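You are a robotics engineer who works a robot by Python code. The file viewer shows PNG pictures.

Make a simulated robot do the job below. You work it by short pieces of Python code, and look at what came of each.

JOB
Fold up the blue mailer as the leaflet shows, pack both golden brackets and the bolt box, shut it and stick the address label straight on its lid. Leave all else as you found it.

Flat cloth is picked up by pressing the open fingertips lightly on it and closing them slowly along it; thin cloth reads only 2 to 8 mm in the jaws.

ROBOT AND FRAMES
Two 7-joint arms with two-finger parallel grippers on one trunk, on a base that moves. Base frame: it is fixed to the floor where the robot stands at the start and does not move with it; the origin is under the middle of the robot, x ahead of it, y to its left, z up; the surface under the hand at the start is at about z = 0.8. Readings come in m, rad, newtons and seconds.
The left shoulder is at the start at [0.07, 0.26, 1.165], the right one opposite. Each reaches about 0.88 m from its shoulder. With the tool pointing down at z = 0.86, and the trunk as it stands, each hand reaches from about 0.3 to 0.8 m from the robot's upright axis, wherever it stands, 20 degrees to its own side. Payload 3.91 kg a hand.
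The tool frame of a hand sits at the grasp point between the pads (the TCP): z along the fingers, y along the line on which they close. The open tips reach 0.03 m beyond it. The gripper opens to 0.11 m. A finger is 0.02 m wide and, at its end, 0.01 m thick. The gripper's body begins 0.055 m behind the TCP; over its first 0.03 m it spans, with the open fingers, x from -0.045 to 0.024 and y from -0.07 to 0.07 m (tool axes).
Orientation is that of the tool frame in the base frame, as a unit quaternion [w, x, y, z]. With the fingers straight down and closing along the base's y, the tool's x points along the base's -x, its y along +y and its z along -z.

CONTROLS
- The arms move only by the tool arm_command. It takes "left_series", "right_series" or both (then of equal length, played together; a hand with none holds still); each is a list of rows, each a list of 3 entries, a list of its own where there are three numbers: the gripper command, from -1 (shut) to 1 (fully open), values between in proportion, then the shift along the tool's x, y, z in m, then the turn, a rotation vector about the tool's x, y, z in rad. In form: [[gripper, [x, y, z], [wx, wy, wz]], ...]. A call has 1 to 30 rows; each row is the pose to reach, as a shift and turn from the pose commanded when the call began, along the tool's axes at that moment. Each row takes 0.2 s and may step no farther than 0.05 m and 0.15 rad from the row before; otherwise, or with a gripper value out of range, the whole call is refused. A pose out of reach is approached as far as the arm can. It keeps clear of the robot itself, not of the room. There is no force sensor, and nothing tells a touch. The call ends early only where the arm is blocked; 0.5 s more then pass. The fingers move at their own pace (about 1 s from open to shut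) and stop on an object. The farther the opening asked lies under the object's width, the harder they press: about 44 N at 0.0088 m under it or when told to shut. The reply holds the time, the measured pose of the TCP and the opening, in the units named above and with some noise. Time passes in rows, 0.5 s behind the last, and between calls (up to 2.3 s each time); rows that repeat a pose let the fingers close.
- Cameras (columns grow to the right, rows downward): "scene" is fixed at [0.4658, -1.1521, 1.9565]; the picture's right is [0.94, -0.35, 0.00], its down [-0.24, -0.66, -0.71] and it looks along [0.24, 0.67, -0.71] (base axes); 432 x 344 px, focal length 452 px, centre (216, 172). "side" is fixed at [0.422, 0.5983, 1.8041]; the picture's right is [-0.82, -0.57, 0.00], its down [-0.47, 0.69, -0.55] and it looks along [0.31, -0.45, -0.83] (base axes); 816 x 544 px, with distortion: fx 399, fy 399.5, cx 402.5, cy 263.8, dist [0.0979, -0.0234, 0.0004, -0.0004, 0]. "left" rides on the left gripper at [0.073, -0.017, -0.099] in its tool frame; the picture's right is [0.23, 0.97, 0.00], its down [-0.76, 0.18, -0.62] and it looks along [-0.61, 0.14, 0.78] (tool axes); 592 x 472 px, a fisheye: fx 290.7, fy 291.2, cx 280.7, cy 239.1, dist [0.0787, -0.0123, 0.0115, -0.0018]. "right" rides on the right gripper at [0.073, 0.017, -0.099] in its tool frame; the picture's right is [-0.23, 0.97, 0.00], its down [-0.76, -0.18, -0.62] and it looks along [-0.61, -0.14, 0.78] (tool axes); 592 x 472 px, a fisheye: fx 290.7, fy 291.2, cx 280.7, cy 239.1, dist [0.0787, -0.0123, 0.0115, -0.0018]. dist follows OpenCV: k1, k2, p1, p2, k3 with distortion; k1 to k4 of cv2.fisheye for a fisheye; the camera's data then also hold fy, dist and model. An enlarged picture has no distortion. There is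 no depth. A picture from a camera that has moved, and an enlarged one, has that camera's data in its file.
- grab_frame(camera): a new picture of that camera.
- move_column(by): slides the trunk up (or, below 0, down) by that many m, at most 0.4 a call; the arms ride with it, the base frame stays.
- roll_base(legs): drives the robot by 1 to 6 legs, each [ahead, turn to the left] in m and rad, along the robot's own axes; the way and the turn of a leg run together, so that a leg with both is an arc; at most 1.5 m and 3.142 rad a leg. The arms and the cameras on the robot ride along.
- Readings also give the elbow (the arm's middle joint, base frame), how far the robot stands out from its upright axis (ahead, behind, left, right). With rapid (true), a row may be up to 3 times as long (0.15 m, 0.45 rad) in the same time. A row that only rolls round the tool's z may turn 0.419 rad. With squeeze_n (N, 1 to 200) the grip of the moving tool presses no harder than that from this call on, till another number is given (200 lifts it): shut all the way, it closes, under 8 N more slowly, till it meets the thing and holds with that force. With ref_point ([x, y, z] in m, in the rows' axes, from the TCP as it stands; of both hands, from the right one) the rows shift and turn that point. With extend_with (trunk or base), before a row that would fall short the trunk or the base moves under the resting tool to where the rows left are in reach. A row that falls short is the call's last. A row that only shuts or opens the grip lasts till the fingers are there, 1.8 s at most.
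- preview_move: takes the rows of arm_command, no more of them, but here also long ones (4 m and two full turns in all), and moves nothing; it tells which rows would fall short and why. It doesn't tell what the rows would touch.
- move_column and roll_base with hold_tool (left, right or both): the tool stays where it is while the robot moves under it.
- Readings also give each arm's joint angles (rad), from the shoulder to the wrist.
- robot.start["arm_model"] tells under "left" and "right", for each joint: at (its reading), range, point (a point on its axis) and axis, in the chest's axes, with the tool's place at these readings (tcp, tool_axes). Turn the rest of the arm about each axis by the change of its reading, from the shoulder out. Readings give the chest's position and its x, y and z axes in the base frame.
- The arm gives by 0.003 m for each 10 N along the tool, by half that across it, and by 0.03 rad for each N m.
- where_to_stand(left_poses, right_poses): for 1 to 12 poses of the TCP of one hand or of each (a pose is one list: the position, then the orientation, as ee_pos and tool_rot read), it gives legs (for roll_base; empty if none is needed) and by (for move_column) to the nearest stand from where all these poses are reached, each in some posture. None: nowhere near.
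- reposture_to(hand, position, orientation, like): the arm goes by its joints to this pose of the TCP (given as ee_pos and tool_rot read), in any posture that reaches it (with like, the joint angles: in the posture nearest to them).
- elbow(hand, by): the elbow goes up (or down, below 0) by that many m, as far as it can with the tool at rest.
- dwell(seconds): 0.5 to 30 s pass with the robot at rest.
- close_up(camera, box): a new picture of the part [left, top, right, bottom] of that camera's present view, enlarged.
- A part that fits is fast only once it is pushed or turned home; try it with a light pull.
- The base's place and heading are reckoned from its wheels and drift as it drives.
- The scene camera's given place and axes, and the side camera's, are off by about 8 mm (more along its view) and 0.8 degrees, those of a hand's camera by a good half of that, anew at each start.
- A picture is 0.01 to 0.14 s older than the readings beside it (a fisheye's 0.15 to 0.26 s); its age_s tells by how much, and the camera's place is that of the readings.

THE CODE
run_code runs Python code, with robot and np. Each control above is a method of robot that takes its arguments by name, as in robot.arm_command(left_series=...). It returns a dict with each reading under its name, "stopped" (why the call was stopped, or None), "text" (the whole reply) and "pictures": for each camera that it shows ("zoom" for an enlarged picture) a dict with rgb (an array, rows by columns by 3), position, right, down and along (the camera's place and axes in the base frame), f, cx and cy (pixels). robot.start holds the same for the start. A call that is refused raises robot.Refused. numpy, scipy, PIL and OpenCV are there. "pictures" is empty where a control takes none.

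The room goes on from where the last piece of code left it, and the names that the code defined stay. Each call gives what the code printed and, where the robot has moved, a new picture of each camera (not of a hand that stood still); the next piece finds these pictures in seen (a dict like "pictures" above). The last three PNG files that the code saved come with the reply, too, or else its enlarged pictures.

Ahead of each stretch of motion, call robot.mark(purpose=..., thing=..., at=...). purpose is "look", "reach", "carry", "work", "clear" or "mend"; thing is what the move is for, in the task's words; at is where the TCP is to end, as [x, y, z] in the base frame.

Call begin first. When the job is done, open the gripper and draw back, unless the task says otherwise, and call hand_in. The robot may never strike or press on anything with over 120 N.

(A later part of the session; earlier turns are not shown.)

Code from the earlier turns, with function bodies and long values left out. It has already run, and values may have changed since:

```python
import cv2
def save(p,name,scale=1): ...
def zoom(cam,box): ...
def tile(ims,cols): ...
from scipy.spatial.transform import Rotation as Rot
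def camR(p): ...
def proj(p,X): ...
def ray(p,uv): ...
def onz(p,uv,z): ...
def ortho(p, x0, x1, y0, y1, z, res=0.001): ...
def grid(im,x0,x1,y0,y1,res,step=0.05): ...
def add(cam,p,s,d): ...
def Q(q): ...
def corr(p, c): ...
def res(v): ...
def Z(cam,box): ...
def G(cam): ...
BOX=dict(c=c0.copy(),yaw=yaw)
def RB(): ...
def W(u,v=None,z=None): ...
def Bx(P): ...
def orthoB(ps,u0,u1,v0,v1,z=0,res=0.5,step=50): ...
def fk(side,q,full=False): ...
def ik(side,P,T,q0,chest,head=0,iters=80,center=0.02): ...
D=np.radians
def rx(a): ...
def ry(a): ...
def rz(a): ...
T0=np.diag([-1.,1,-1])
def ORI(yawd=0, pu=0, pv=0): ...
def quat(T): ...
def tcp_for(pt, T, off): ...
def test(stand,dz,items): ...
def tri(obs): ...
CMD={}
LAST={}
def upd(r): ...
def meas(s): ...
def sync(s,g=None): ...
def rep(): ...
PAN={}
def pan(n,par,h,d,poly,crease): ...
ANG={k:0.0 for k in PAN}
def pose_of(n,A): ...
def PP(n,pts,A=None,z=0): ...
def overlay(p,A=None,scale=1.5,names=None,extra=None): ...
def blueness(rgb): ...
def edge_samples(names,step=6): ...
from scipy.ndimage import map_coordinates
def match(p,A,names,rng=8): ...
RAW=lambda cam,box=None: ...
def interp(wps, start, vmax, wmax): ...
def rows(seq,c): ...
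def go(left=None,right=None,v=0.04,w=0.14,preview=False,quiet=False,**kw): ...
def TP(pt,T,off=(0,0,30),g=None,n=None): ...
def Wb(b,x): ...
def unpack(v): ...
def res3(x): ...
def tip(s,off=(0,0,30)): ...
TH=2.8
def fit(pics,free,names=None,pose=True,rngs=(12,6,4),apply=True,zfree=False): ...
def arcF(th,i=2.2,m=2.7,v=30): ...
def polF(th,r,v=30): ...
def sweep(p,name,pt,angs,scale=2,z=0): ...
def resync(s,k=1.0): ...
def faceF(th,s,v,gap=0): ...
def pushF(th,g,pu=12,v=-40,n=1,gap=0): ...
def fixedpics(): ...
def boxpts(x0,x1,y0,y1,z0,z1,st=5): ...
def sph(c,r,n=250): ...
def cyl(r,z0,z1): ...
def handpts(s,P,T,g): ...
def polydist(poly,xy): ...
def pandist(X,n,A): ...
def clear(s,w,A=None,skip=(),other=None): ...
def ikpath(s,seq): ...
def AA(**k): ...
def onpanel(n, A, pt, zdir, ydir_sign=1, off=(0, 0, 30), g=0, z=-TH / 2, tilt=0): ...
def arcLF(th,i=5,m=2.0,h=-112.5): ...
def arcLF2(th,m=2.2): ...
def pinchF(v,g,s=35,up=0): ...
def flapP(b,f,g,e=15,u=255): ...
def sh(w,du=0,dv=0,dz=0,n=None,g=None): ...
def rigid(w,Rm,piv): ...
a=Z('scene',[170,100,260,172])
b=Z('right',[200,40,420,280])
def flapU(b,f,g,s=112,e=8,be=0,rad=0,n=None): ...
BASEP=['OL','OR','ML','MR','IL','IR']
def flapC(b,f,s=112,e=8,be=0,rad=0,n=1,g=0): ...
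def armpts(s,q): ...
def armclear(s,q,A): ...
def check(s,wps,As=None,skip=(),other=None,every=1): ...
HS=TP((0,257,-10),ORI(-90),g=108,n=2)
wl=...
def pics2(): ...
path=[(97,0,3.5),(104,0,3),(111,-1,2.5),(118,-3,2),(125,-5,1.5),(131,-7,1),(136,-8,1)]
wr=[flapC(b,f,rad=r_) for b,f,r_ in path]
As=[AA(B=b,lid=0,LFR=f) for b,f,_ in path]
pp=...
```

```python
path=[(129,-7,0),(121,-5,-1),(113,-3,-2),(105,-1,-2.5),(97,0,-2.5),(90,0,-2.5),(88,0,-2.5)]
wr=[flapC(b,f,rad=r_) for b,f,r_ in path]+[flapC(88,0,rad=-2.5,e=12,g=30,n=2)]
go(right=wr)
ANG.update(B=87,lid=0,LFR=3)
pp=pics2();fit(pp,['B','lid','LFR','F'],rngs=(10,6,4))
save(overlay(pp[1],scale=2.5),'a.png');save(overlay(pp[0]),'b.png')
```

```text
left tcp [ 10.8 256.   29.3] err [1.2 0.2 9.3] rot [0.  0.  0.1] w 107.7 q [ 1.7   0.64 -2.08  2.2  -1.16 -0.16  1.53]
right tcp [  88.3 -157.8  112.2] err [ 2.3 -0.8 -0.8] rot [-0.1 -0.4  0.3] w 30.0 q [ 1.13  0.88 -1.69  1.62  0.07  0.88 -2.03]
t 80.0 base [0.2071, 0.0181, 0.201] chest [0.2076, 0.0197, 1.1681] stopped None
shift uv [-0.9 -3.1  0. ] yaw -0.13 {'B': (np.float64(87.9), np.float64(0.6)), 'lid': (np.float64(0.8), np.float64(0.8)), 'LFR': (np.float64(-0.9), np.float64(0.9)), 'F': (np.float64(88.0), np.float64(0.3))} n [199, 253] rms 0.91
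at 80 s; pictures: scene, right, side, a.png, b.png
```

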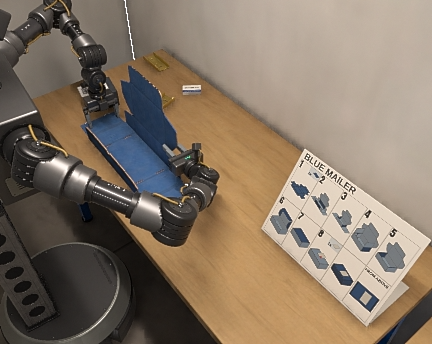

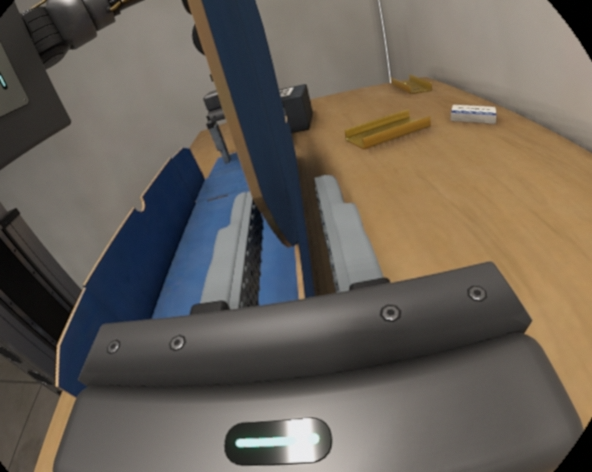

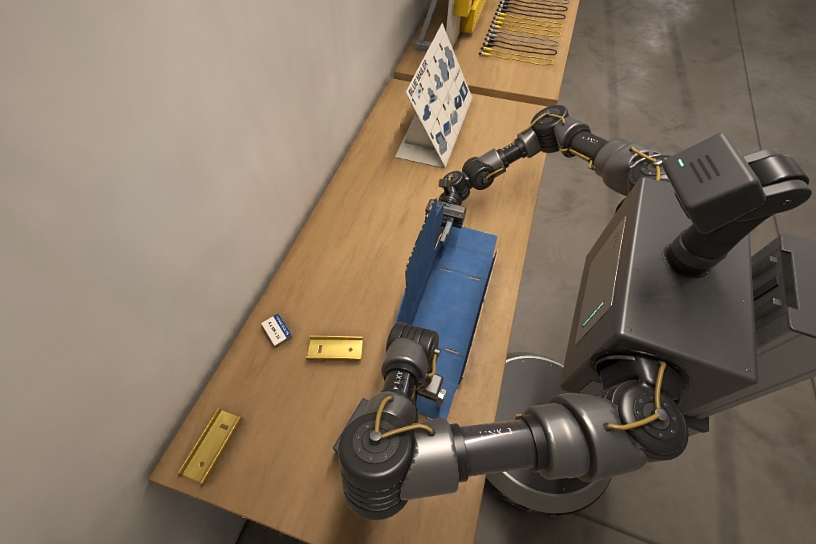

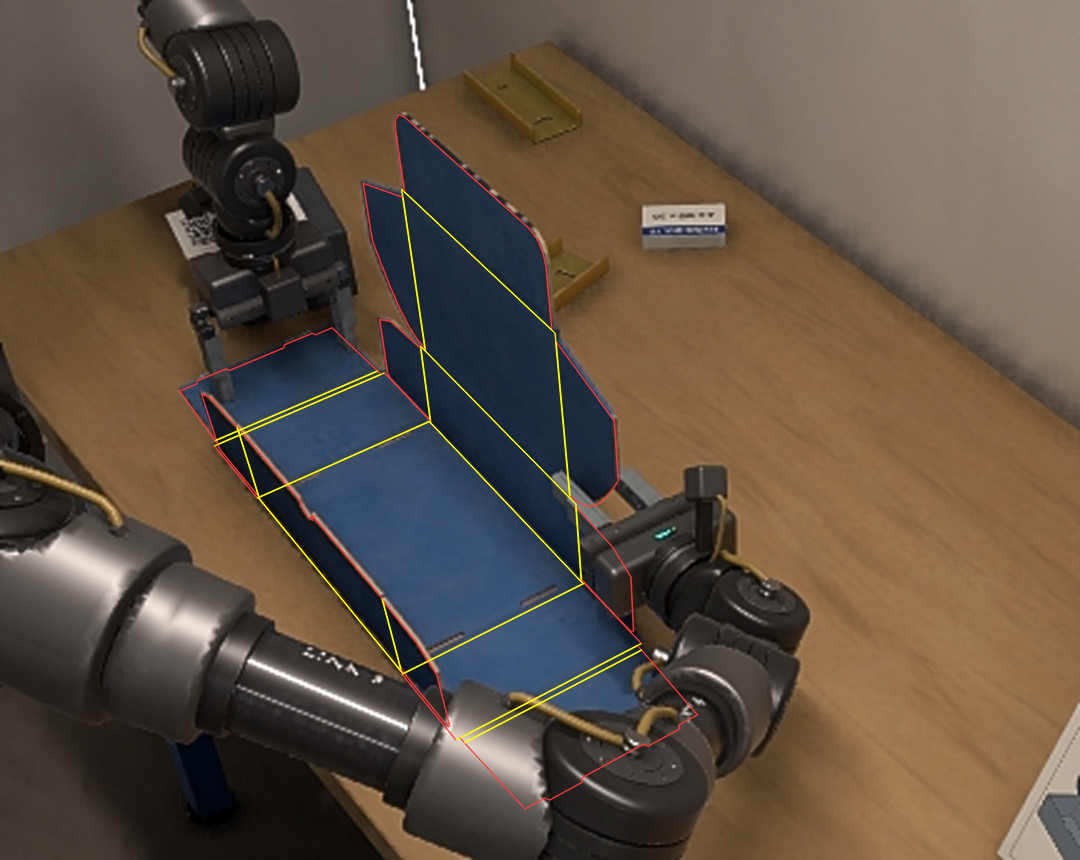

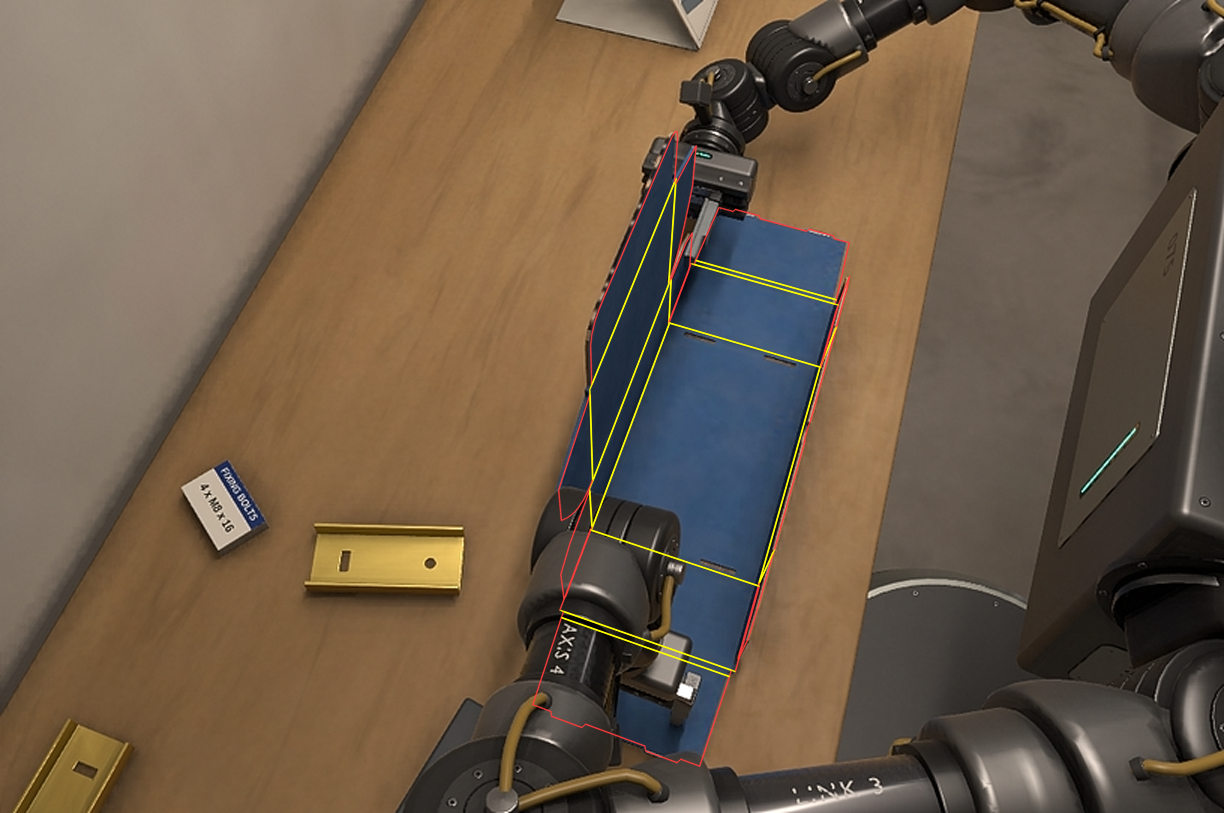

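```python
def match(p,A,names,rng=8):
    bl=cv2.GaussianBlur(blueness(p['rgb']),(0,0),0.7);h,w=bl.shape;M=[]
    ps_={n:pose_of(n,A) for n in names};cb=Bx(p['position'])
    for n,x,t,nr in edge_samples(names):
        R,tt=ps_[n];cl=R.T@(cb-tt);z=0 if cl[2]>0 else -TH
        if abs(cl[2])<0.06*np.linalg.norm(cl-np.r_[x,0]): continue
        X=W(np.array([np.r_[x,z],np.r_[x+t,z],np.r_[x+nr,z]])@R.T+tt)
        if (X[0]-p['position'])@p['along']<0.02: continue
        uv=proj(p,X);tg=uv[1]-uv[0];tg/=np.linalg.norm(tg);nn=np.array([tg[1],-tg[0]])
        if nn@(uv[2]-uv[0])<0: nn=-nn
        s=np.arange(-rng-4,rng+4.01,0.25);q=uv[0]+s[:,None]*nn-0.5
        if q.min()<1 or q[:,0].max()>w-2 or q[:,1].max()>h-2: continue
        pr=map_coordinates(bl,[q[:,1],q[:,0]],order=1)
        ks=np.where((pr[:-1]>0)&(pr[1:]<=0))[0];ks=[k for k in ks if 10<=k<len(s)-11 and pr[k-10:k+1].max()>0.1 and pr[k:k+11].min()<-0.05]
        if not ks: continue
        k=min(ks,key=lambda k:abs(s[k]));sc=s[k]+0.25*pr[k]/(pr[k]-pr[k+1])
        M.append((n,np.r_[x,z],uv[0]+sc*nn,nn))
    return M
fit(pp,['B','lid','LFR','F'],rngs=(6,4,3))
def touch(s,T,g,n,A,pt,gap=0,side=-1):
    # put fingertip centre near flat point pt of panel n, on its outer face (side=-1), just touching
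    R,t=pose_of(n,A);nb=R[:,2]*side;p=PP(n,pt,A,-TH/2);w=TP(p,T,g=g)
    f=handpts(s,w[0],T,g)[1];Y=(f-t)@R;ins=polydist(PAN[n]['poly'],Y[:,:2])<1.0
    d=((Y[ins,2]+TH/2)*side).min()
    return TP(p+nb*(TH/2-d+gap),T,g=g)
def earpath(s,n,T,angs,e=56,z=24):
    su=1 if n[1]=='B' else -1;sv=1 if n[2]=='L' else -1
    As=[AA(**{n:a}) for a in angs]
    return [touch(s,T,0,n,A,(su*(82+z),sv*(123+e)))+(1,) for A in As],As
Te=ORI(-90+0,0,0)
Te=RB()@rx(48)@rz(90)@T0
print(RB().T@Te, RB().T@CMD['right'][1])
angs=[0,15,32,50,68,86,104,120,132,139]
for n in('EBR','EFR'):
    wps,As=earpath('right',n,Te,angs);check('right',wps,As,skip=(n,));print()
```

```text
shift uv [ 1.4  1.4 -0. ] yaw 0.03 {'B': (np.float64(87.4), np.float64(0.5)), 'lid': (np.float64(1.2), np.float64(0.7)), 'LFR': (np.float64(-0.9), np.float64(0.9)), 'F': (np.float64(87.3), np.float64(0.3))} n [194, 260] rms 0.58
[[-0.     -1.     -0.    ]
 [-0.6691  0.      0.7431]
 [-0.7431  0.     -0.6691]] [[ 0.0349  0.9994 -0.0017]
 [ 0.0001  0.0017  1.    ]
 [ 0.9994 -0.0349  0.    ]]
0 [ 101. -201.   42.] {'body': ('table', 33.7), 'fing': ('OR', 16.2)} ('base', 45.0) [ 1.21  0.84 -1.45  1.63 -0.88  0.4   0.75] ik 0.000
1 [  82. -203.   43.] {'body': ('table', 34.5), 'fing': ('OR', 15.2)} ('base', 45.0) [ 1.19  0.89 -1.43  1.7  -0.88  0.37  0.77] ik 0.000
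2 [  65. -200.   43.] {'body': ('table', 35.3), 'fing': ('OR', 16.0)} ('base', 45.0) [ 1.16  0.92 -1.42  1.78 -0.87  0.33  0.8 ] ik 0.000
3 [  49. -191.   44.] {'body': ('table', 36.1), 'fing': ('OR', 16.7)} ('base', 45.0) [ 1.14  0.93 -1.4   1.85 -0.86  0.29  0.83] ik 0.000
4 [  36. -177.   45.] {'body': ('IR', 35.1), 'fing': ('OR', 17.3)} ('base', 45.0) [ 1.11  0.93 -1.38  1.91 -0.85  0.24  0.87] ik 0.000
5 [  28. -158.   45.] {'body': ('LFR', 22.3), 'fing': ('OR', 17.7)} ('base', 45.0) [ 1.1   0.9  -1.37  1.96 -0.84  0.18  0.91] ik 0.000
6 [  26. -142.   45.] {'body': ('LFR', 10.4), 'fing': ('OR', 17.8)} ('base', 45.0) [ 1.09  0.87 -1.36  1.97 -0.84  0.15  0.94] ik 0.000
7 [  29. -128.   45.] {'body': ('LFR', 0.3), 'fing': ('base', 17.7)} ('LFR', 44.8) [ 1.09  0.84 -1.36  1.97 -0.85  0.12  0.96] ik 0.000
8 [  33. -117.   45.] {'body': ('LFR', 0.6), 'fing': ('base', 17.5)} ('LFR', 33.7) [ 1.1   0.81 -1.36  1.95 -0.85  0.11  0.97] ik 0.000
9 [  37. -112.   45.] {'body': ('LFR', -1.3), 'fing': ('base', 17.3)} ('LFR', 26.9) [ 1.1   0.79 -1.36  1.94 -0.85  0.11  0.97] ik 0.000

0 [-101. -201.   42.] {'body': ('table', 33.6), 'fing': ('OR', 16.3)} ('base', 45.0) [ 1.05  1.21 -1.55  2.32 -0.66  0.07  0.87] ik 0.000
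1 [ -83. -203.   43.] {'body': ('table', 34.5), 'fing': ('OR', 15.2)} ('base', 45.0) [ 1.    1.18 -1.44  2.27 -0.72  0.11  0.87] ik 0.000
2 [ -65. -200.   43.] {'body': ('table', 35.3), 'fing': ('OR', 16.0)} ('base', 45.0) [ 0.98  1.14 -1.37  2.22 -0.77  0.13  0.88] ik 0.000
3 [ -49. -191.   44.] {'body': ('table', 36.1), 'fing': ('OR', 16.8)} ('base', 45.0) [ 0.98  1.1  -1.33  2.18 -0.8   0.13  0.9 ] ik 0.000
4 [ -36. -177.   45.] {'body': ('IR', 34.6), 'fing': ('OR', 17.4)} ('base', 45.0) [ 0.99  1.04 -1.31  2.16 -0.82  0.11  0.92] ik 0.000
5 [ -28. -158.   45.] {'body': ('IR', 34.1), 'fing': ('OR', 17.7)} ('base', 45.0) [ 0.99  0.98 -1.31  2.15 -0.84  0.08  0.95] ik 0.000
6 [ -26. -142.   45.] {'body': ('IR', 34.1), 'fing': ('OR', 17.8)} ('base', 45.0) [ 1.    0.94 -1.31  2.15 -0.84  0.05  0.98] ik 0.000
7 [ -29. -128.   45.] {'body': ('F', 33.2), 'fing': ('base', 17.7)} ('base', 45.0) [ 1.    0.91 -1.32  2.16 -0.84  0.01  1.01] ik 0.000
8 [ -33. -117.   45.] {'body': ('F', 25.0), 'fing': ('base', 17.5)} ('base', 45.0) [ 0.99  0.89 -1.32  2.18 -0.84 -0.02  1.03] ik 0.000
9 [ -37. -112.   45.] {'body': ('F', 20.6), 'fing': ('base', 17.3)} ('base', 45.0) [ 0.99  0.88 -1.32  2.19 -0.84 -0.04  1.04] ik 0.000
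at 80 s; pictures: none, as the robot has not moved
```

```python
def TE(side,psi=0,gam=48):
    k=1 if side=='right' else -1
    return RB()@rz(-k*psi)@rx(k*gam)@rz(-90*k)@T0
def earpath(s,n,angs,psis,e=56,z=24,gam=48):
    su=1 if n[1]=='B' else -1;sv=1 if n[2]=='L' else -1
    As=[AA(**{n:a}) for a in angs]
    return [touch(s,TE(s,ps_,gam),0,n,A,(su*(82+z),sv*(123+e)))+(1,) for A,ps_ in zip(As,psis)],As
psis=[0,0,2,5,9,14,19,23,25,26]
wps,As=earpath('right','EBR',angs,psis);print(RB().T@wps[-1][1]);check('right',wps,As,skip=('EBR',))
app=[flapC(88,0,rad=-2.5,e=55,g=24),TP((97,-200,100),RB()@rx(72)@rz(-90)@T0,g=12,n=2),TP((108,-196,52),RB()@rx(56)@rz(-90)@T0,g=0,n=2),sh(wps[0],6,0,2,n=1)]
check('right',interp(app,CMD['right'],.04,.14))
```

```text
[[ 0.2933  0.8988  0.3258]
 [ 0.6014 -0.4384  0.6679]
 [ 0.7431  0.     -0.6691]]
0 [ 101. -201.   42.] {'body': ('LFR', 22.0), 'fing': ('OR', 16.2)} ('base', 45.0) [ 1.42  0.84 -1.83  1.66 -0.61  0.47 -2.28] ik 0.000
1 [  82. -203.   43.] {'body': ('LFR', 16.4), 'fing': ('OR', 15.2)} ('base', 45.0) [ 1.35  0.89 -1.71  1.72 -0.68  0.42 -2.3 ] ik 0.000
2 [  64. -200.   43.] {'body': ('LFR', 14.4), 'fing': ('OR', 16.0)} ('base', 45.0) [ 1.28  0.94 -1.62  1.81 -0.71  0.33 -2.27] ik 0.000
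3 [  47. -191.   44.] {'body': ('LFR', 17.4), 'fing': ('OR', 16.7)} ('base', 45.0) [ 1.21  0.97 -1.55  1.91 -0.71  0.23 -2.21] ik 0.000
4 [  32. -178.   45.] {'body': ('LFR', 24.2), 'fing': ('OR', 17.3)} ('base', 45.0) [ 1.14  0.98 -1.47  2.01 -0.7   0.1  -2.13] ik 0.000
5 [  23. -159.   45.] {'body': ('LFR', 33.2), 'fing': ('OR', 17.7)} ('base', 45.0) [ 1.07  0.97 -1.41  2.1  -0.69 -0.05 -2.04] ik 0.000
6 [  19. -139.   45.] {'body': ('EFR', 27.2), 'fing': ('base', 17.7)} ('base', 45.0) [ 1.01  0.93 -1.37  2.16 -0.69 -0.19 -1.95] ik 0.000
7 [  21. -123.   45.] {'body': ('EFR', 23.7), 'fing': ('base', 17.6)} ('base', 45.0) [ 0.98  0.89 -1.33  2.19 -0.7  -0.31 -1.88] ik 0.000
8 [  25. -114.   45.] {'body': ('LFR', 20.4), 'fing': ('base', 17.4)} ('base', 45.0) [ 0.96  0.86 -1.31  2.19 -0.71 -0.36 -1.84] ik 0.000
9 [  28. -108.   45.] {'body': ('LFR', 17.3), 'fing': ('base', 17.2)} ('base', 45.0) [ 0.95  0.84 -1.29  2.19 -0.73 -0.39 -1.83] ik 0.000
0 [  86. -200.  113.] {'body': ('base', 45.0), 'fing': ('LFR', 9.2)} ('base', 45.0) [ 1.1   0.95 -1.64  1.58  0.03  0.98 -2.04] ik 0.000
1 [  91. -214.  111.] {'body': ('base', 45.0), 'fing': ('LFR', 13.5)} ('base', 45.0) [ 1.21  0.97 -1.68  1.6  -0.17  0.92 -2.14] ik 0.000
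2 [  97. -229.  109.] {'body': ('base', 45.0), 'fing': ('EBR', 23.9)} ('base', 45.0) [ 1.31  0.99 -1.71  1.61 -0.36  0.85 -2.23] ik 0.000
3 [ 103. -225.   89.] {'body': ('base', 45.0), 'fing': ('EBR', 4.4)} ('base', 45.0) [ 1.34  0.95 -1.71  1.6  -0.5   0.74 -2.29] ik 0.000
4 [ 108. -221.   69.] {'body': ('base', 45.0), 'fing': ('EBR', 11.5)} ('base', 45.0) [ 1.37  0.9  -1.72  1.6  -0.62  0.63 -2.33] ik 0.000
5 [ 107. -201.   44.] {'body': ('LFR', 25.6), 'fing': ('EBR', 6.0)} ('base', 45.0) [ 1.36  0.84 -1.71  1.63 -0.7   0.46 -2.32] ik 0.000
at 80 s; pictures: none, as the robot has not moved
```

```python
angs=[0,15,32,50,68,86,104,120,131,137,137,120,100,72];psis=[0,0,2,5,9,14,19,23,25,26,26,23,18,13]
wps,As=earpath('right','EBR',angs,psis)
app=[flapC(88,0,rad=-2.5,e=55,g=24),TP((104,-202,100),RB()@rx(72)@rz(-90)@T0,g=12,n=2),TP((114,-196,52),RB()@rx(56)@rz(-90)@T0,g=0,n=2),sh(wps[0],6,0,2,n=1)]
robot.mark(purpose='work',thing='back right ear of the mailer',at=list(wps[9][0]))
if go(right=app+wps,preview=True): go(right=app+wps,squeeze_n=20)
ANG['EBR']=88
pp=pics2();fit(pp,['B','lid','F'],names=[n for n in PAN if n!='EBR'],rngs=(6,4,3))
a=Z('side',[425,215,505,285]);save(sweep(a,'EBR',(147,-200.5),range(70,115,5),1.5),'a.png')
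b=Z('right',[130,60,450,320]);save(sweep(b,'EBR',(147,-200.5),range(70,115,5),1.5),'b.png')
```

```text
20 rows: every row is in reach
Traceback (most recent call last):
  File "code51", line 6, in <module>
    if go(right=app+wps,preview=True): go(right=app+wps,squeeze_n=20)
                                       ~~^^^^^^^^^^^^^^^^^^^^^^^^^^^^
  File "code15", line 25, in go
    r=robot.arm_command(**{s+'_series':rows(S[s][k:k+per],CMD[s]) for s in S},**kw);upd(r)
Refused: row 2 steps farther than a row can; nothing moved
at 80 s; pictures: scene, side
```

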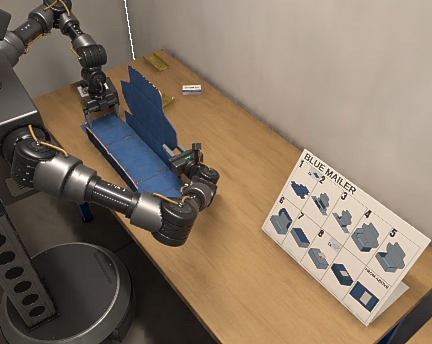

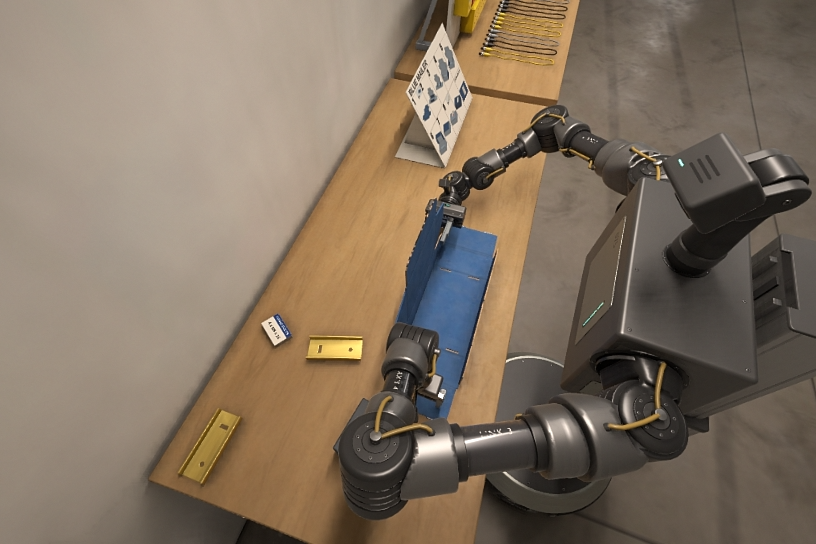

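```python
def interp(wps,start,vmax,wmax):
    out=[];cur=start
    for w in wps:
        P,T,g=w[0],w[1],(cur[2] if w[2] is None else w[2])
        rv=Rot.from_matrix(cur[1].T@T).as_rotvec();dp=np.linalg.norm(P-cur[0]);dr=np.linalg.norm(rv)
        n=max(w[3],int(np.ceil(max(dp/0.049,dr/0.147)))) if len(w)>3 else max(1,int(np.ceil(max(dp/vmax,dr/wmax)-1e-9)))
        for k in range(1,n+1):
            s=k/n;out.append([cur[0]+(P-cur[0])*s,cur[1]@Rot.from_rotvec(rv*s).as_matrix(),cur[2]+(g-cur[2])*s])
        cur=[P,T,g]
    return out
go(right=app+wps,squeeze_n=20)
ANG['EBR']=88
pp=pics2();fit(pp,['B','lid','F'],names=[n for n in PAN if n!='EBR'],rngs=(6,4,3))
a=Z('side',[425,215,505,285]);save(sweep(a,'EBR',(147,-200.5),range(70,115,5),1.5),'a.png')
b=Z('right',[130,60,450,320]);save(sweep(b,'EBR',(147,-200.5),range(70,115,5),1.5),'b.png')
```

```text
left tcp [ 10.  257.6  29.3] err [1.3 0.1 9.3] rot [ 0.   0.  -0.1] w 107.7 q [ 1.71  0.64 -2.08  2.2  -1.16 -0.15  1.53]
right tcp [  29.  -176.4   44.8] err [ 0.3 -2.5 -0.1] rot [ 0.2 -0.4  0.1] w 0.0 q [ 1.5   0.96 -2.05  2.07 -0.33  0.05 -2.02]
t 84.6 base [0.2071, 0.0181, 0.201] chest [0.208, 0.0194, 1.1664] stopped None
shift uv [-1.  -0.2  0. ] yaw -0.14 {'B': (np.float64(84.6), np.float64(0.4)), 'lid': (np.float64(1.6), np.float64(0.6)), 'F': (np.float64(87.4), np.float64(0.3))} n [225, 239] rms 0.56
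at 85 s; pictures: scene, right, side, a.png, b.png
```

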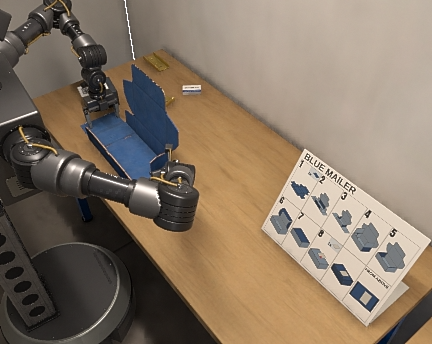

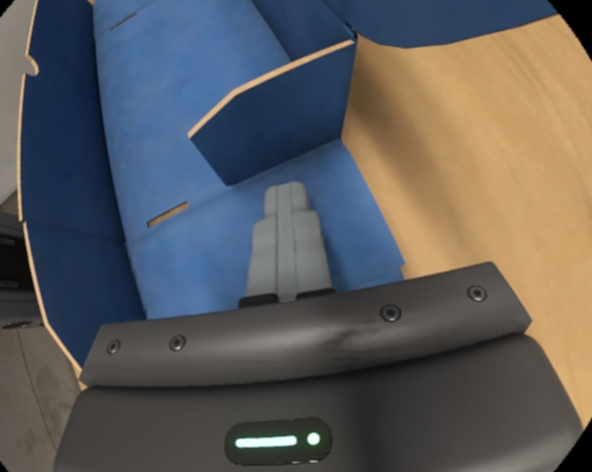

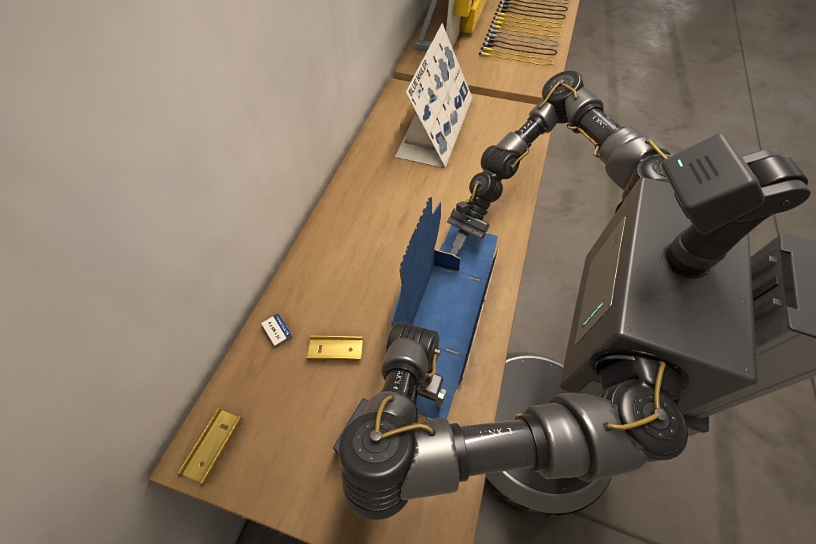

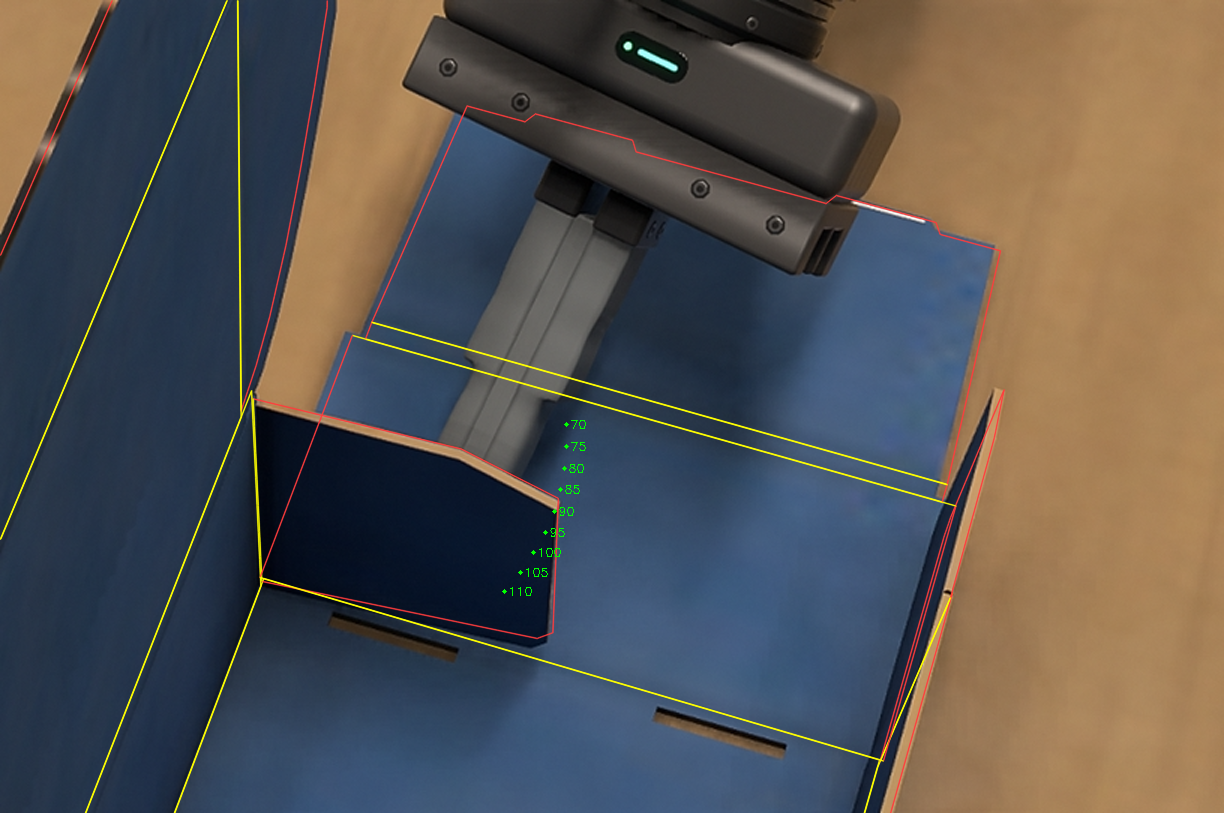

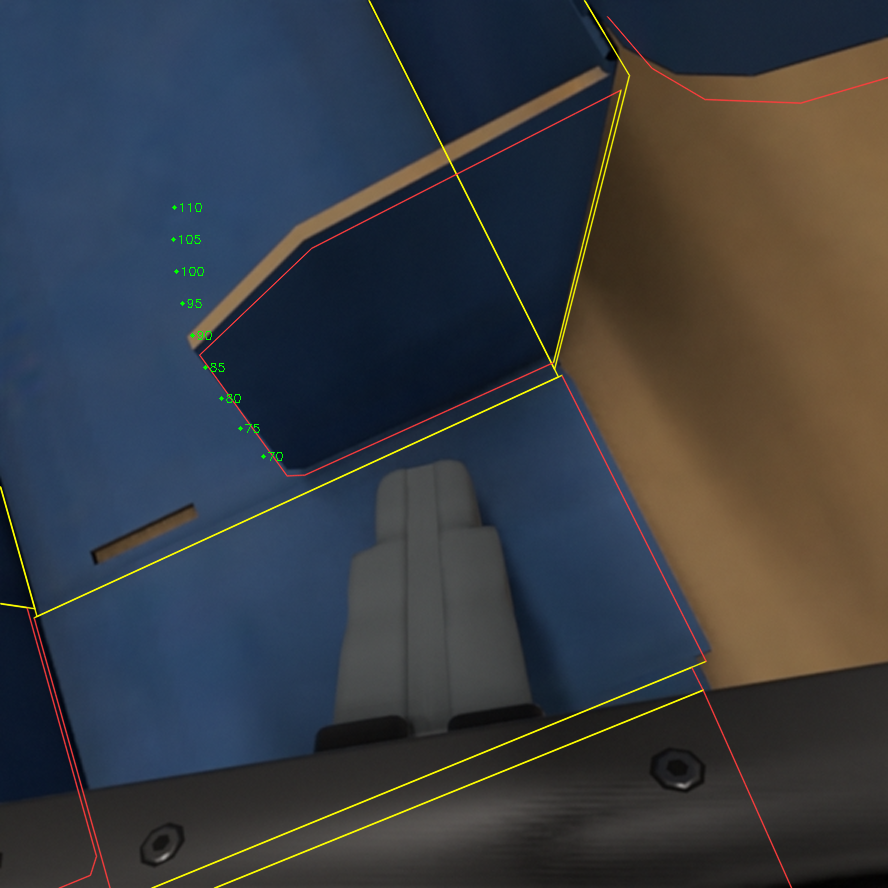

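```python
ANG['EBR']=89
angs=[0,15,32,50,68,86,104,120,131,137,137,120,100,72];psis=[0]*14
wps,As=earpath('right','EFR',angs,psis)
T_=TE('right')
app=[TP((-10,-190,28),TE('right',8),g=0,n=1),TP((-50,-212,28),TE('right',3),g=0,n=1),TP((-95,-214,26),T_,g=0,n=1),TP((-112,-200,24),T_,g=0,n=1),sh(wps[0],-5,0,0,n=1)]
check('right',interp(app,CMD['right'],.04,.14))
robot.mark(purpose='work',thing='front right ear of the mailer',at=list(wps[9][0]))
if go(right=app+wps,preview=True): go(right=app+wps)
ANG['EFR']=88
pp=pics2();fit(pp,['B','lid','F'],names=[n for n in PAN if n[0]!='E'],rngs=(6,4,3))
a=Z('side',[425,215,505,285]);save(sweep(a,'EFR',(-147,-200.5),range(70,115,5),1.5),'a.png')
b=Z('right',[130,30,450,290]);save(sweep(b,'EFR',(-147,-200.5),range(70,115,5),1.5),'b.png')
```

```text
0 [   8. -193.   47.] {'body': ('EFR', 40.7), 'fing': ('OR', 19.0)} ('base', 45.0) [ 1.28  1.06 -1.73  2.11 -0.54  0.08 -2.1 ] ik 0.000
1 [ -13. -212.   48.] {'body': ('base', 45.0), 'fing': ('OR', 20.6)} ('base', 45.0) [ 1.17  1.14 -1.57  2.14 -0.64  0.13 -2.17] ik 0.000
2 [ -51. -234.   48.] {'body': ('base', 45.0), 'fing': ('IR', 20.6)} ('base', 45.0) [ 1.08  1.22 -1.49  2.18 -0.7   0.2  -2.27] ik 0.000
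3 [ -95. -236.   46.] {'body': ('base', 45.0), 'fing': ('EFR', 5.6)} ('base', 45.0) [ 0.98  1.29 -1.42  2.28 -0.72  0.18 -2.33] ik 0.000
4 [-112. -222.   44.] {'body': ('base', 45.0), 'fing': ('EFR', 14.4)} ('base', 45.0) [ 0.9   1.28 -1.36  2.34 -0.72  0.11 -2.31] ik 0.000
5 [-106. -201.   42.] {'body': ('EFR', 39.7), 'fing': ('EFR', 5.1)} ('base', 45.0) [ 0.87  1.21 -1.32  2.34 -0.75  0.06 -2.27] ik 0.000
20 rows: every row is in reach
left tcp [ 10.5 257.7  29.3] err [1.4 0.1 9.3] rot [0.  0.  0.1] w 107.9 q [ 1.71  0.64 -2.08  2.2  -1.16 -0.15  1.53]
right tcp [ -30.7 -174.    43.4] err [ 2.5 -1.  -1.5] rot [-0.1 -0.3  0.1] w 0.0 q [ 1.47  1.01 -2.01  2.16 -0.44  0.13 -2.17]
t 89.2 base [0.2071, 0.0181, 0.201] chest [0.2072, 0.019, 1.1664] stopped None
shift uv [ 1.2 -0.2  0. ] yaw 0.28 {'B': (np.float64(84.4), np.float64(0.5)), 'lid': (np.float64(1.9), np.float64(0.6)), 'F': (np.float64(85.9), np.float64(0.3))} n [198, 195] rms 0.65
at 89 s; pictures: scene, right, side, a.png, b.png
```

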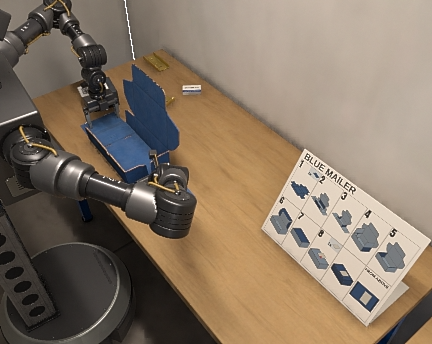

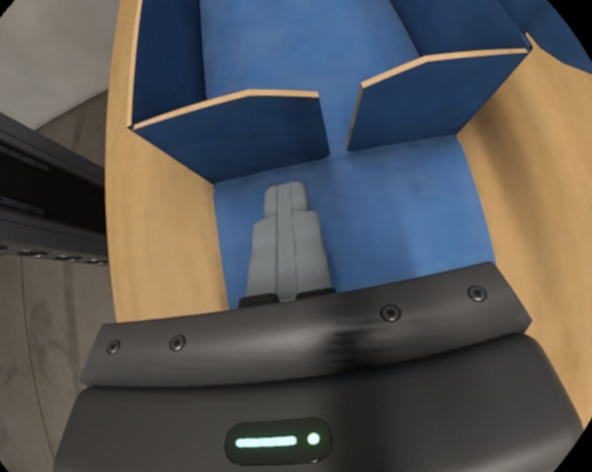

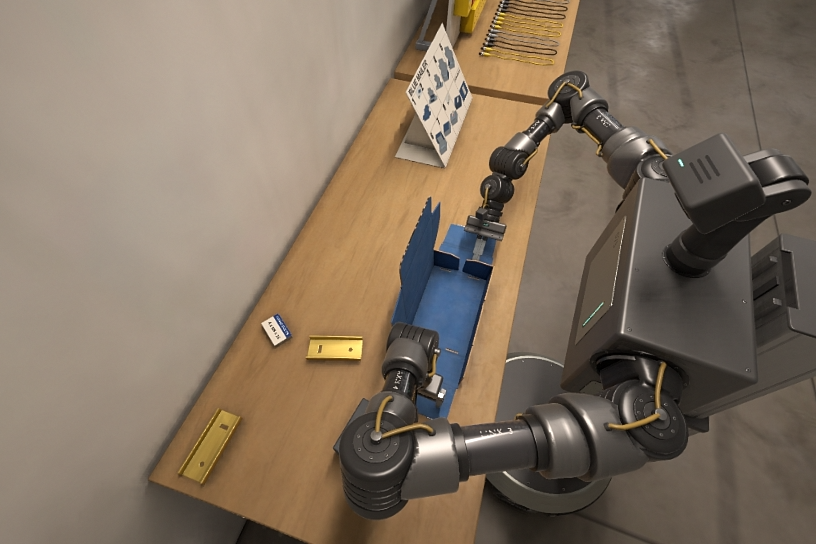

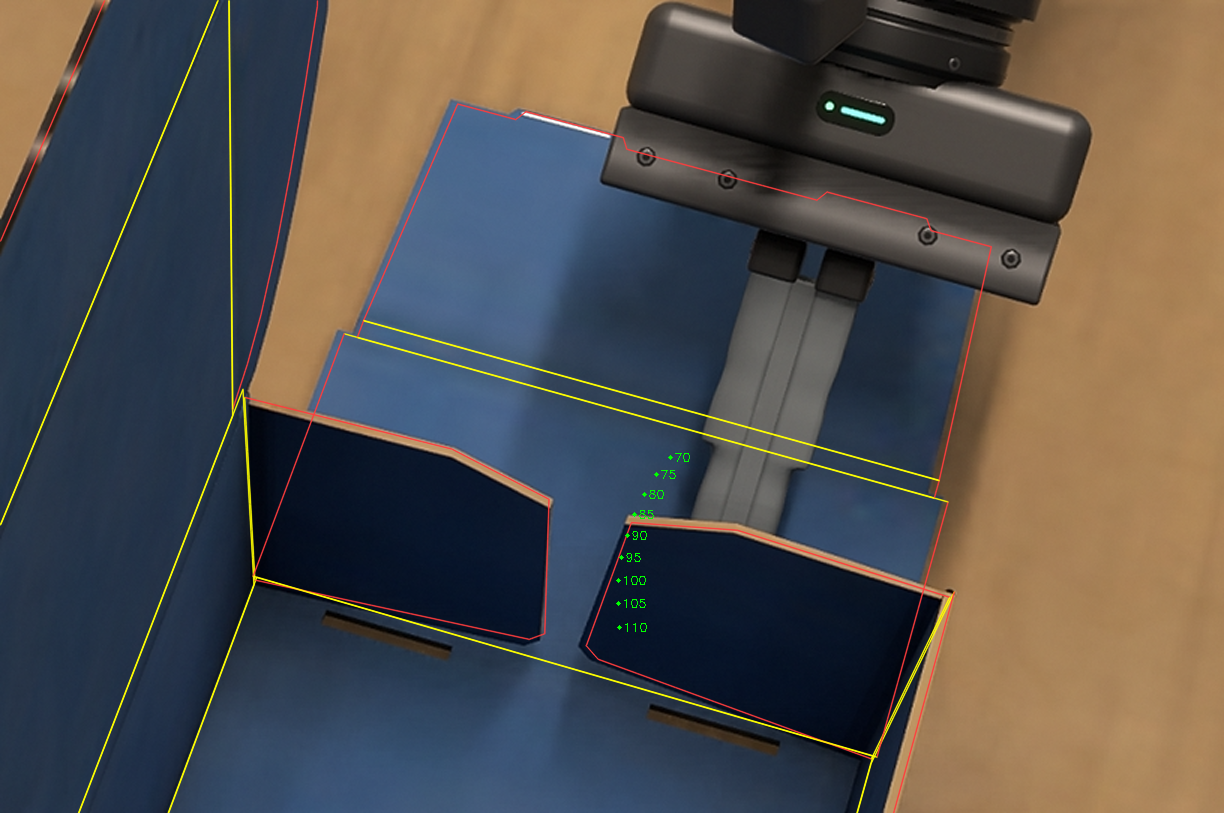

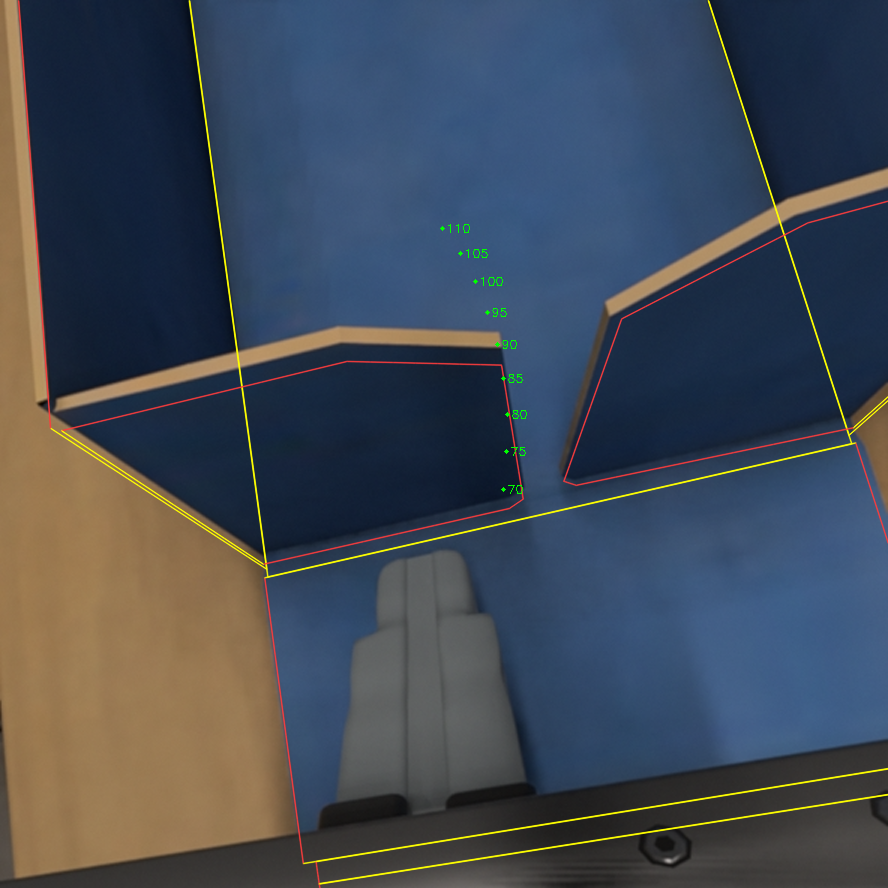

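```python
ANG.update(EFR=88,B=84.5,lid=1.8,F=86)
def TE(side,psi=0,gam=48):
    k=1 if side=='right' else -1
    return RB()@rz(-k*psi)@rx(k*gam)@rz(180)@T0
angs=[0,15,32,50,68,86,104,120,131,137.5,137.5,120,100,72]
wB,AsB=earpath('left','EBL',angs,[0]*14,gam=44)
check('left',wB[:10],AsB,skip=('EBL',),every=2)
TL=TE('left',0,44)
appL=[TP((12,252,30),ORI(-92,0,-3),g=90,n=2),TP((25,235,62),RB()@rx(-14)@rz(-120)@T0,g=55,n=3),TP((65,222,62),RB()@rx(-32)@rz(-158)@T0,g=15,n=5),TP((112,214,48),TL,g=0,n=3),TP((114,192,32),TL,g=0,n=1),sh(wB[0],6,0,1,n=1)]
check('left',interp(appL,CMD['left'],.04,.14))
def pinchF(v,g,s=35,up=0,F=None):
    A=AA(F=F) if F else ANG
    return TP(PP('F',(-82-s-up,v),A,-TH/2),ORI(-90,90-A['F'],0),g=g)
appR=[TP((-38,-165,70),RB()@rx(40)@rz(-90)@T0,g=10,n=1),TP((-55,-135,112),RB()@rx(24)@rz(-90)@T0,g=25,n=2),sh(pinchF(-75,36,up=68),n=4),sh(pinchF(-60,36,up=30),n=1),sh(pinchF(-60,30),n=2),sh(pinchF(-60,8,F=88),n=1),sh(pinchF(-60,0,F=89),n=1)]
print();check('right',interp(appR,CMD['right'],.04,.14),skip=())
A=AA(EBL=89,F=89);ANG0=dict(ANG);ANG.update(A)
wF,AsF=earpath('left','EFL',angs,[0]*14,gam=44);print();check('left',wF[:10],AsF,skip=('EFL',),every=3,other=appR[-1]);ANG.update(ANG0)
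```

```text
0 [100. 200.  43.] {'body': ('disp', 7.1), 'fing': ('OL', 15.4)} ('base', 45.0) [ 1.39  0.9  -1.75  1.82 -0.66  0.26 -0.59] ik 0.000
2 [ 67. 199.  46.] {'body': ('disp', 13.6), 'fing': ('OL', 17.2)} ('base', 45.0) [ 1.21  0.96 -1.49  1.94 -0.8   0.16 -0.59] ik 0.000
4 [ 37. 176.  49.] {'body': ('LFL', 30.4), 'fing': ('OL', 20.1)} ('base', 45.0) [ 1.13  0.94 -1.4   2.06 -0.84  0.06 -0.53] ik 0.000
6 [ 28. 141.  50.] {'body': ('LFL', 26.5), 'fing': ('OL', 21.0)} ('base', 45.0) [ 1.11  0.86 -1.38  2.09 -0.86 -0.03 -0.45] ik 0.000
8 [ 34. 117.  49.] {'body': ('LFL', 11.2), 'fing': ('base', 20.4)} ('LFL', 30.8) [ 1.12  0.8  -1.38  2.07 -0.86 -0.06 -0.43] ik 0.000
9 [ 37. 111.  49.] {'body': ('LFL', 9.9), 'fing': ('base', 20.1)} ('LFL', 24.6) [ 1.13  0.78 -1.38  2.05 -0.86 -0.06 -0.42] ik 0.000
0 [ 11. 256.  40.] {'body': ('base', 45.0), 'fing': ('IL', 9.7)} ('base', 45.0) [ 1.69  0.67 -2.    2.21 -1.2  -0.13  1.51] ik 0.000
1 [ 12. 254.  60.] {'body': ('base', 45.0), 'fing': ('IL', 29.4)} ('base', 45.0) [ 1.74  0.69 -1.98  2.23 -1.2  -0.08  1.51] ik 0.000
2 [ 15. 251.  68.] {'body': ('LFL', 44.8), 'fing': ('EBL', 35.1)} ('base', 45.0) [ 1.74  0.73 -1.95  2.24 -1.18 -0.07  1.36] ik 0.000
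3 [ 18. 248.  76.] {'body': ('LFL', 40.6), 'fing': ('EBL', 32.2)} ('base', 45.0) [ 1.73  0.77 -1.91  2.24 -1.17 -0.05  1.21] ik 0.000
4 [ 22. 245.  83.] {'body': ('LFL', 37.1), 'fing': ('EBL', 32.5)} ('base', 45.0) [ 1.72  0.8  -1.88  2.23 -1.15 -0.02  1.06] ik 0.000
5 [ 25. 242.  91.] {'body': ('LFL', 36.0), 'fing': ('EBL', 33.5)} ('base', 45.0) [ 1.71  0.83 -1.84  2.22 -1.14  0.02  0.9 ] ik 0.000
6 [ 33. 241.  90.] {'body': ('LFL', 34.9), 'fing': ('EBL', 28.6)} ('base', 45.0) [ 1.67  0.87 -1.79  2.19 -1.11  0.01  0.71] ik 0.000
7 [ 41. 241.  90.] {'body': ('LFL', 33.8), 'fing': ('EBL', 23.8)} ('base', 45.0) [ 1.62  0.91 -1.74  2.16 -1.08  0.03  0.51] ik 0.000
8 [ 49. 240.  89.] {'body': ('LFL', 33.1), 'fing': ('EBL', 19.7)} ('base', 45.0) [ 1.56  0.94 -1.69  2.12 -1.05  0.05  0.31] ik 0.000
9 [ 57. 239.  88.] {'body': ('LFL', 32.7), 'fing': ('EBL', 16.0)} ('base', 45.0) [ 1.51  0.96 -1.64  2.08 -1.02  0.1   0.12] ik 0.000
10 [ 65. 238.  87.] {'body': ('disp', 26.9), 'fing': ('EBL', 12.8)} ('base', 45.0) [ 1.47  0.98 -1.6   2.02 -1.    0.15 -0.08] ik 0.000
11 [ 81. 237.  81.] {'body': ('disp', 15.6), 'fing': ('EBL', 6.6)} ('base', 45.0) [ 1.4   0.98 -1.55  1.95 -0.95  0.19 -0.28] ik 0.000
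12 [ 96. 236.  76.] {'body': ('disp', 7.2), 'fing': ('EBL', 4.2)} ('base', 45.0) [ 1.34  0.98 -1.51  1.87 -0.91  0.25 -0.48] ik 0.000
13 [112. 235.  70.] {'body': ('disp', 0.7), 'fing': ('EBL', 14.4)} ('base', 45.0) [ 1.29  0.96 -1.48  1.77 -0.88  0.33 -0.68] ik 0.000
14 [114. 213.  54.] {'body': ('disp', 5.7), 'fing': ('EBL', 14.4)} ('base', 45.0) [ 1.25  0.91 -1.46  1.76 -0.87  0.28 -0.67] ik 0.000
15 [106. 200.  44.] {'body': ('disp', 8.0), 'fing': ('EBL', 6.0)} ('base', 45.0) [ 1.21  0.89 -1.44  1.78 -0.86  0.23 -0.66] ik 0.000

0 [ -37. -178.   69.] {'body': ('base', 45.0), 'fing': ('EFR', 23.9)} ('base', 45.0) [ 1.36  1.04 -1.7   2.23 -0.71  0.1  -2.09] ik 0.000
1 [ -38. -184.   93.] {'body': ('base', 45.0), 'fing': ('EFR', 30.8)} ('base', 45.0) [ 1.37  1.04 -1.57  2.28 -0.87  0.1  -1.99] ik 0.000
2 [ -46. -166.  116.] {'body': ('base', 45.0), 'fing': ('EFR', 22.3)} ('base', 45.0) [ 1.51  0.92 -1.58  2.38 -1.01  0.03 -1.74] ik 0.000
3 [ -55. -147.  139.] {'body': ('base', 45.0), 'fing': ('EFR', 32.8)} ('base', 45.0) [ 1.71  0.76 -1.68  2.44 -1.07  0.03 -1.49] ik 0.000
4 [ -64. -129.  137.] {'body': ('base', 45.0), 'fing': ('F', 23.7)} ('base', 45.0) [ 1.82  0.6  -1.78  2.48 -1.07 -0.03 -1.32] ik 0.000
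5 [ -73. -111.  135.] {'body': ('base', 45.0), 'fing': ('F', 21.1)} ('base', 45.0) [ 1.9   0.42 -1.86  2.49 -1.07 -0.06 -1.15] ik 0.001
6 [-82. -93. 133.] {'body': ('base', 45.0), 'fing': ('F', 21.4)} ('base', 45.0) [ 1.96  0.24 -1.9   2.49 -1.07 -0.05 -1.  ] ik 0.000
7 [-91. -75. 131.] {'body': ('base', 45.0), 'fing': ('F', 25.9)} ('base', 45.0) [ 2.01  0.07 -1.92  2.46 -1.09 -0.01 -0.87] ik 0.000
8 [-89. -60.  93.] {'body': ('base', 45.0), 'fing': ('F', 16.6)} ('base', 45.0) [ 1.9   0.01 -1.97  2.39 -1.11 -0.1  -0.88] ik 0.000
9 [-88. -60.  78.] {'body': ('base', 45.0), 'fing': ('F', 15.1)} ('base', 45.0) [ 1.85  0.   -1.99  2.37 -1.12 -0.14 -0.9 ] ik 0.000
10 [-87. -60.  63.] {'body': ('F', 36.2), 'fing': ('F', 13.6)} ('base', 45.0) [ 1.81 -0.   -2.01  2.35 -1.13 -0.18 -0.92] ik 0.000
11 [-84. -60.  64.] {'body': ('F', 36.2), 'fing': ('F', -0.2)} ('base', 45.0) [ 1.8   0.02 -1.99  2.33 -1.13 -0.14 -0.96] ik 0.000
12 [-83. -60.  64.] {'body': ('F', 36.2), 'fing': ('F', -1.4)} ('base', 45.0) [ 1.79  0.04 -1.99  2.31 -1.13 -0.11 -0.99] ik 0.000

0 [-95. 200.  44.] {'body': ('EFL', 39.1), 'fing': ('OL', 15.5), 'other': 159.7} ('base', 45.0) [ 1.16  1.15 -1.7   2.45 -0.61 -0.18 -0.52] ik 0.000
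3 [-48. 190.  45.] {'body': ('disp', 45.0), 'fing': ('OL', 16.2), 'other': 150.1} ('base', 45.0) [ 1.01  1.08 -1.39  2.33 -0.79 -0.09 -0.49] ik 0.000
6 [-25. 141.  45.] {'body': ('LFL', 40.0), 'fing': ('OL', 16.6), 'other': 104.9} ('base', 45.0) [ 1.03  0.91 -1.35  2.26 -0.85 -0.15 -0.4 ] ik 0.000
9 [-35. 112.  45.] {'body': ('F', 29.7), 'fing': ('base', 16.5), 'other': 77.7} ('base', 45.0) [ 1.04  0.83 -1.38  2.28 -0.86 -0.23 -0.34] ik 0.000
at 89 s; pictures: none, as the robot has not moved
```

```python
appR=[TP((-30,-165,70),RB()@rx(40)@rz(-90)@T0,g=10,n=1),TP((-35,-135,110),RB()@rx(24)@rz(-90)@T0,g=25,n=2),sh(pinchF(-68,36,up=64),8,n=4),sh(pinchF(-60,36,up=30),n=1),sh(pinchF(-60,30),n=2),sh(pinchF(-60,8,F=88),n=1),sh(pinchF(-60,0,F=89),n=1)]
robot.mark(purpose='reach',thing='front wall, to hold and shift the mailer',at=list(appR[-1][0]))
if go(right=appR,preview=True): go(right=appR,squeeze_n=200)
ANG['F']=89
HOLD=tuple(CMD['right'])
wr=[HOLD+(2,),sh(HOLD,3,-10,2,n=1),sh(HOLD,17,-60,2,n=3),sh(HOLD,20,-70,-2,n=1)]
wl=[TP((12,254,35),ORI(-92,0,-3),g=90,n=2),TP((35,225,65),RB()@rx(-14)@rz(-120)@T0,g=55,n=3),TP((75,185,62),RB()@rx(-30)@rz(-158)@T0,g=15,n=5)]
robot.mark(purpose='carry',thing='blue mailer, clear of the dispenser',at=list(wr[-1][0]))
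go(left=wl,right=wr)
BOX['c']=W(20,-70,0)
pp=pics2();fit(pp,['B','lid','F'],names=[n for n in PAN if n[0]!='E'],rngs=(8,4,3))
save(overlay(pp[1],scale=2.5),'a.png');save(overlay(G('left')),'b.png')
```

```text
13 rows: every row is in reach
left tcp [ 10.5 257.9  29.3] err [1.4 0.1 9.3] rot [0.  0.  0.1] w 107.9 q [ 1.71  0.64 -2.08  2.2  -1.16 -0.15  1.53]
right tcp [-83.  -63.6  63.8] err [ 0.1 -3.6  0.2] rot [-0.1 -0.2  0.3] w 2.4 q [ 1.85  0.01 -2.06  2.32 -1.04 -0.12 -0.99]
t 92.1 base [0.2071, 0.0181, 0.201] chest [0.2062, 0.0196, 1.1649] stopped None
left tcp [ 73.7 200.6  89. ] err [-1.3  0.6  1. ] rot [-0.2 -0.  -0.1] w 37.8 q [ 1.73  0.83 -1.95  2.03 -0.79  0.15  0.08]
right tcp [ -61.1 -130.6   62.5] err [ 2.1 -0.6  0.9] rot [-0.6 -0.3  0.3] w 2.4 q [ 1.88  0.23 -2.12  2.38 -1.03 -0.13 -1.17]
t 95.0 base [0.2071, 0.0181, 0.201] chest [0.208, 0.0211, 1.1578] stopped None
shift uv [4.  0.3 0. ] yaw -0.13 {'B': (np.float64(84.5), np.float64(0.5)), 'lid': (np.float64(0.3), np.float64(0.6)), 'F': (np.float64(86.8), np.float64(0.7))} n [175, 137] rms 0.47
at 96 s; pictures: scene, right, left, side, a.png, b.png
```

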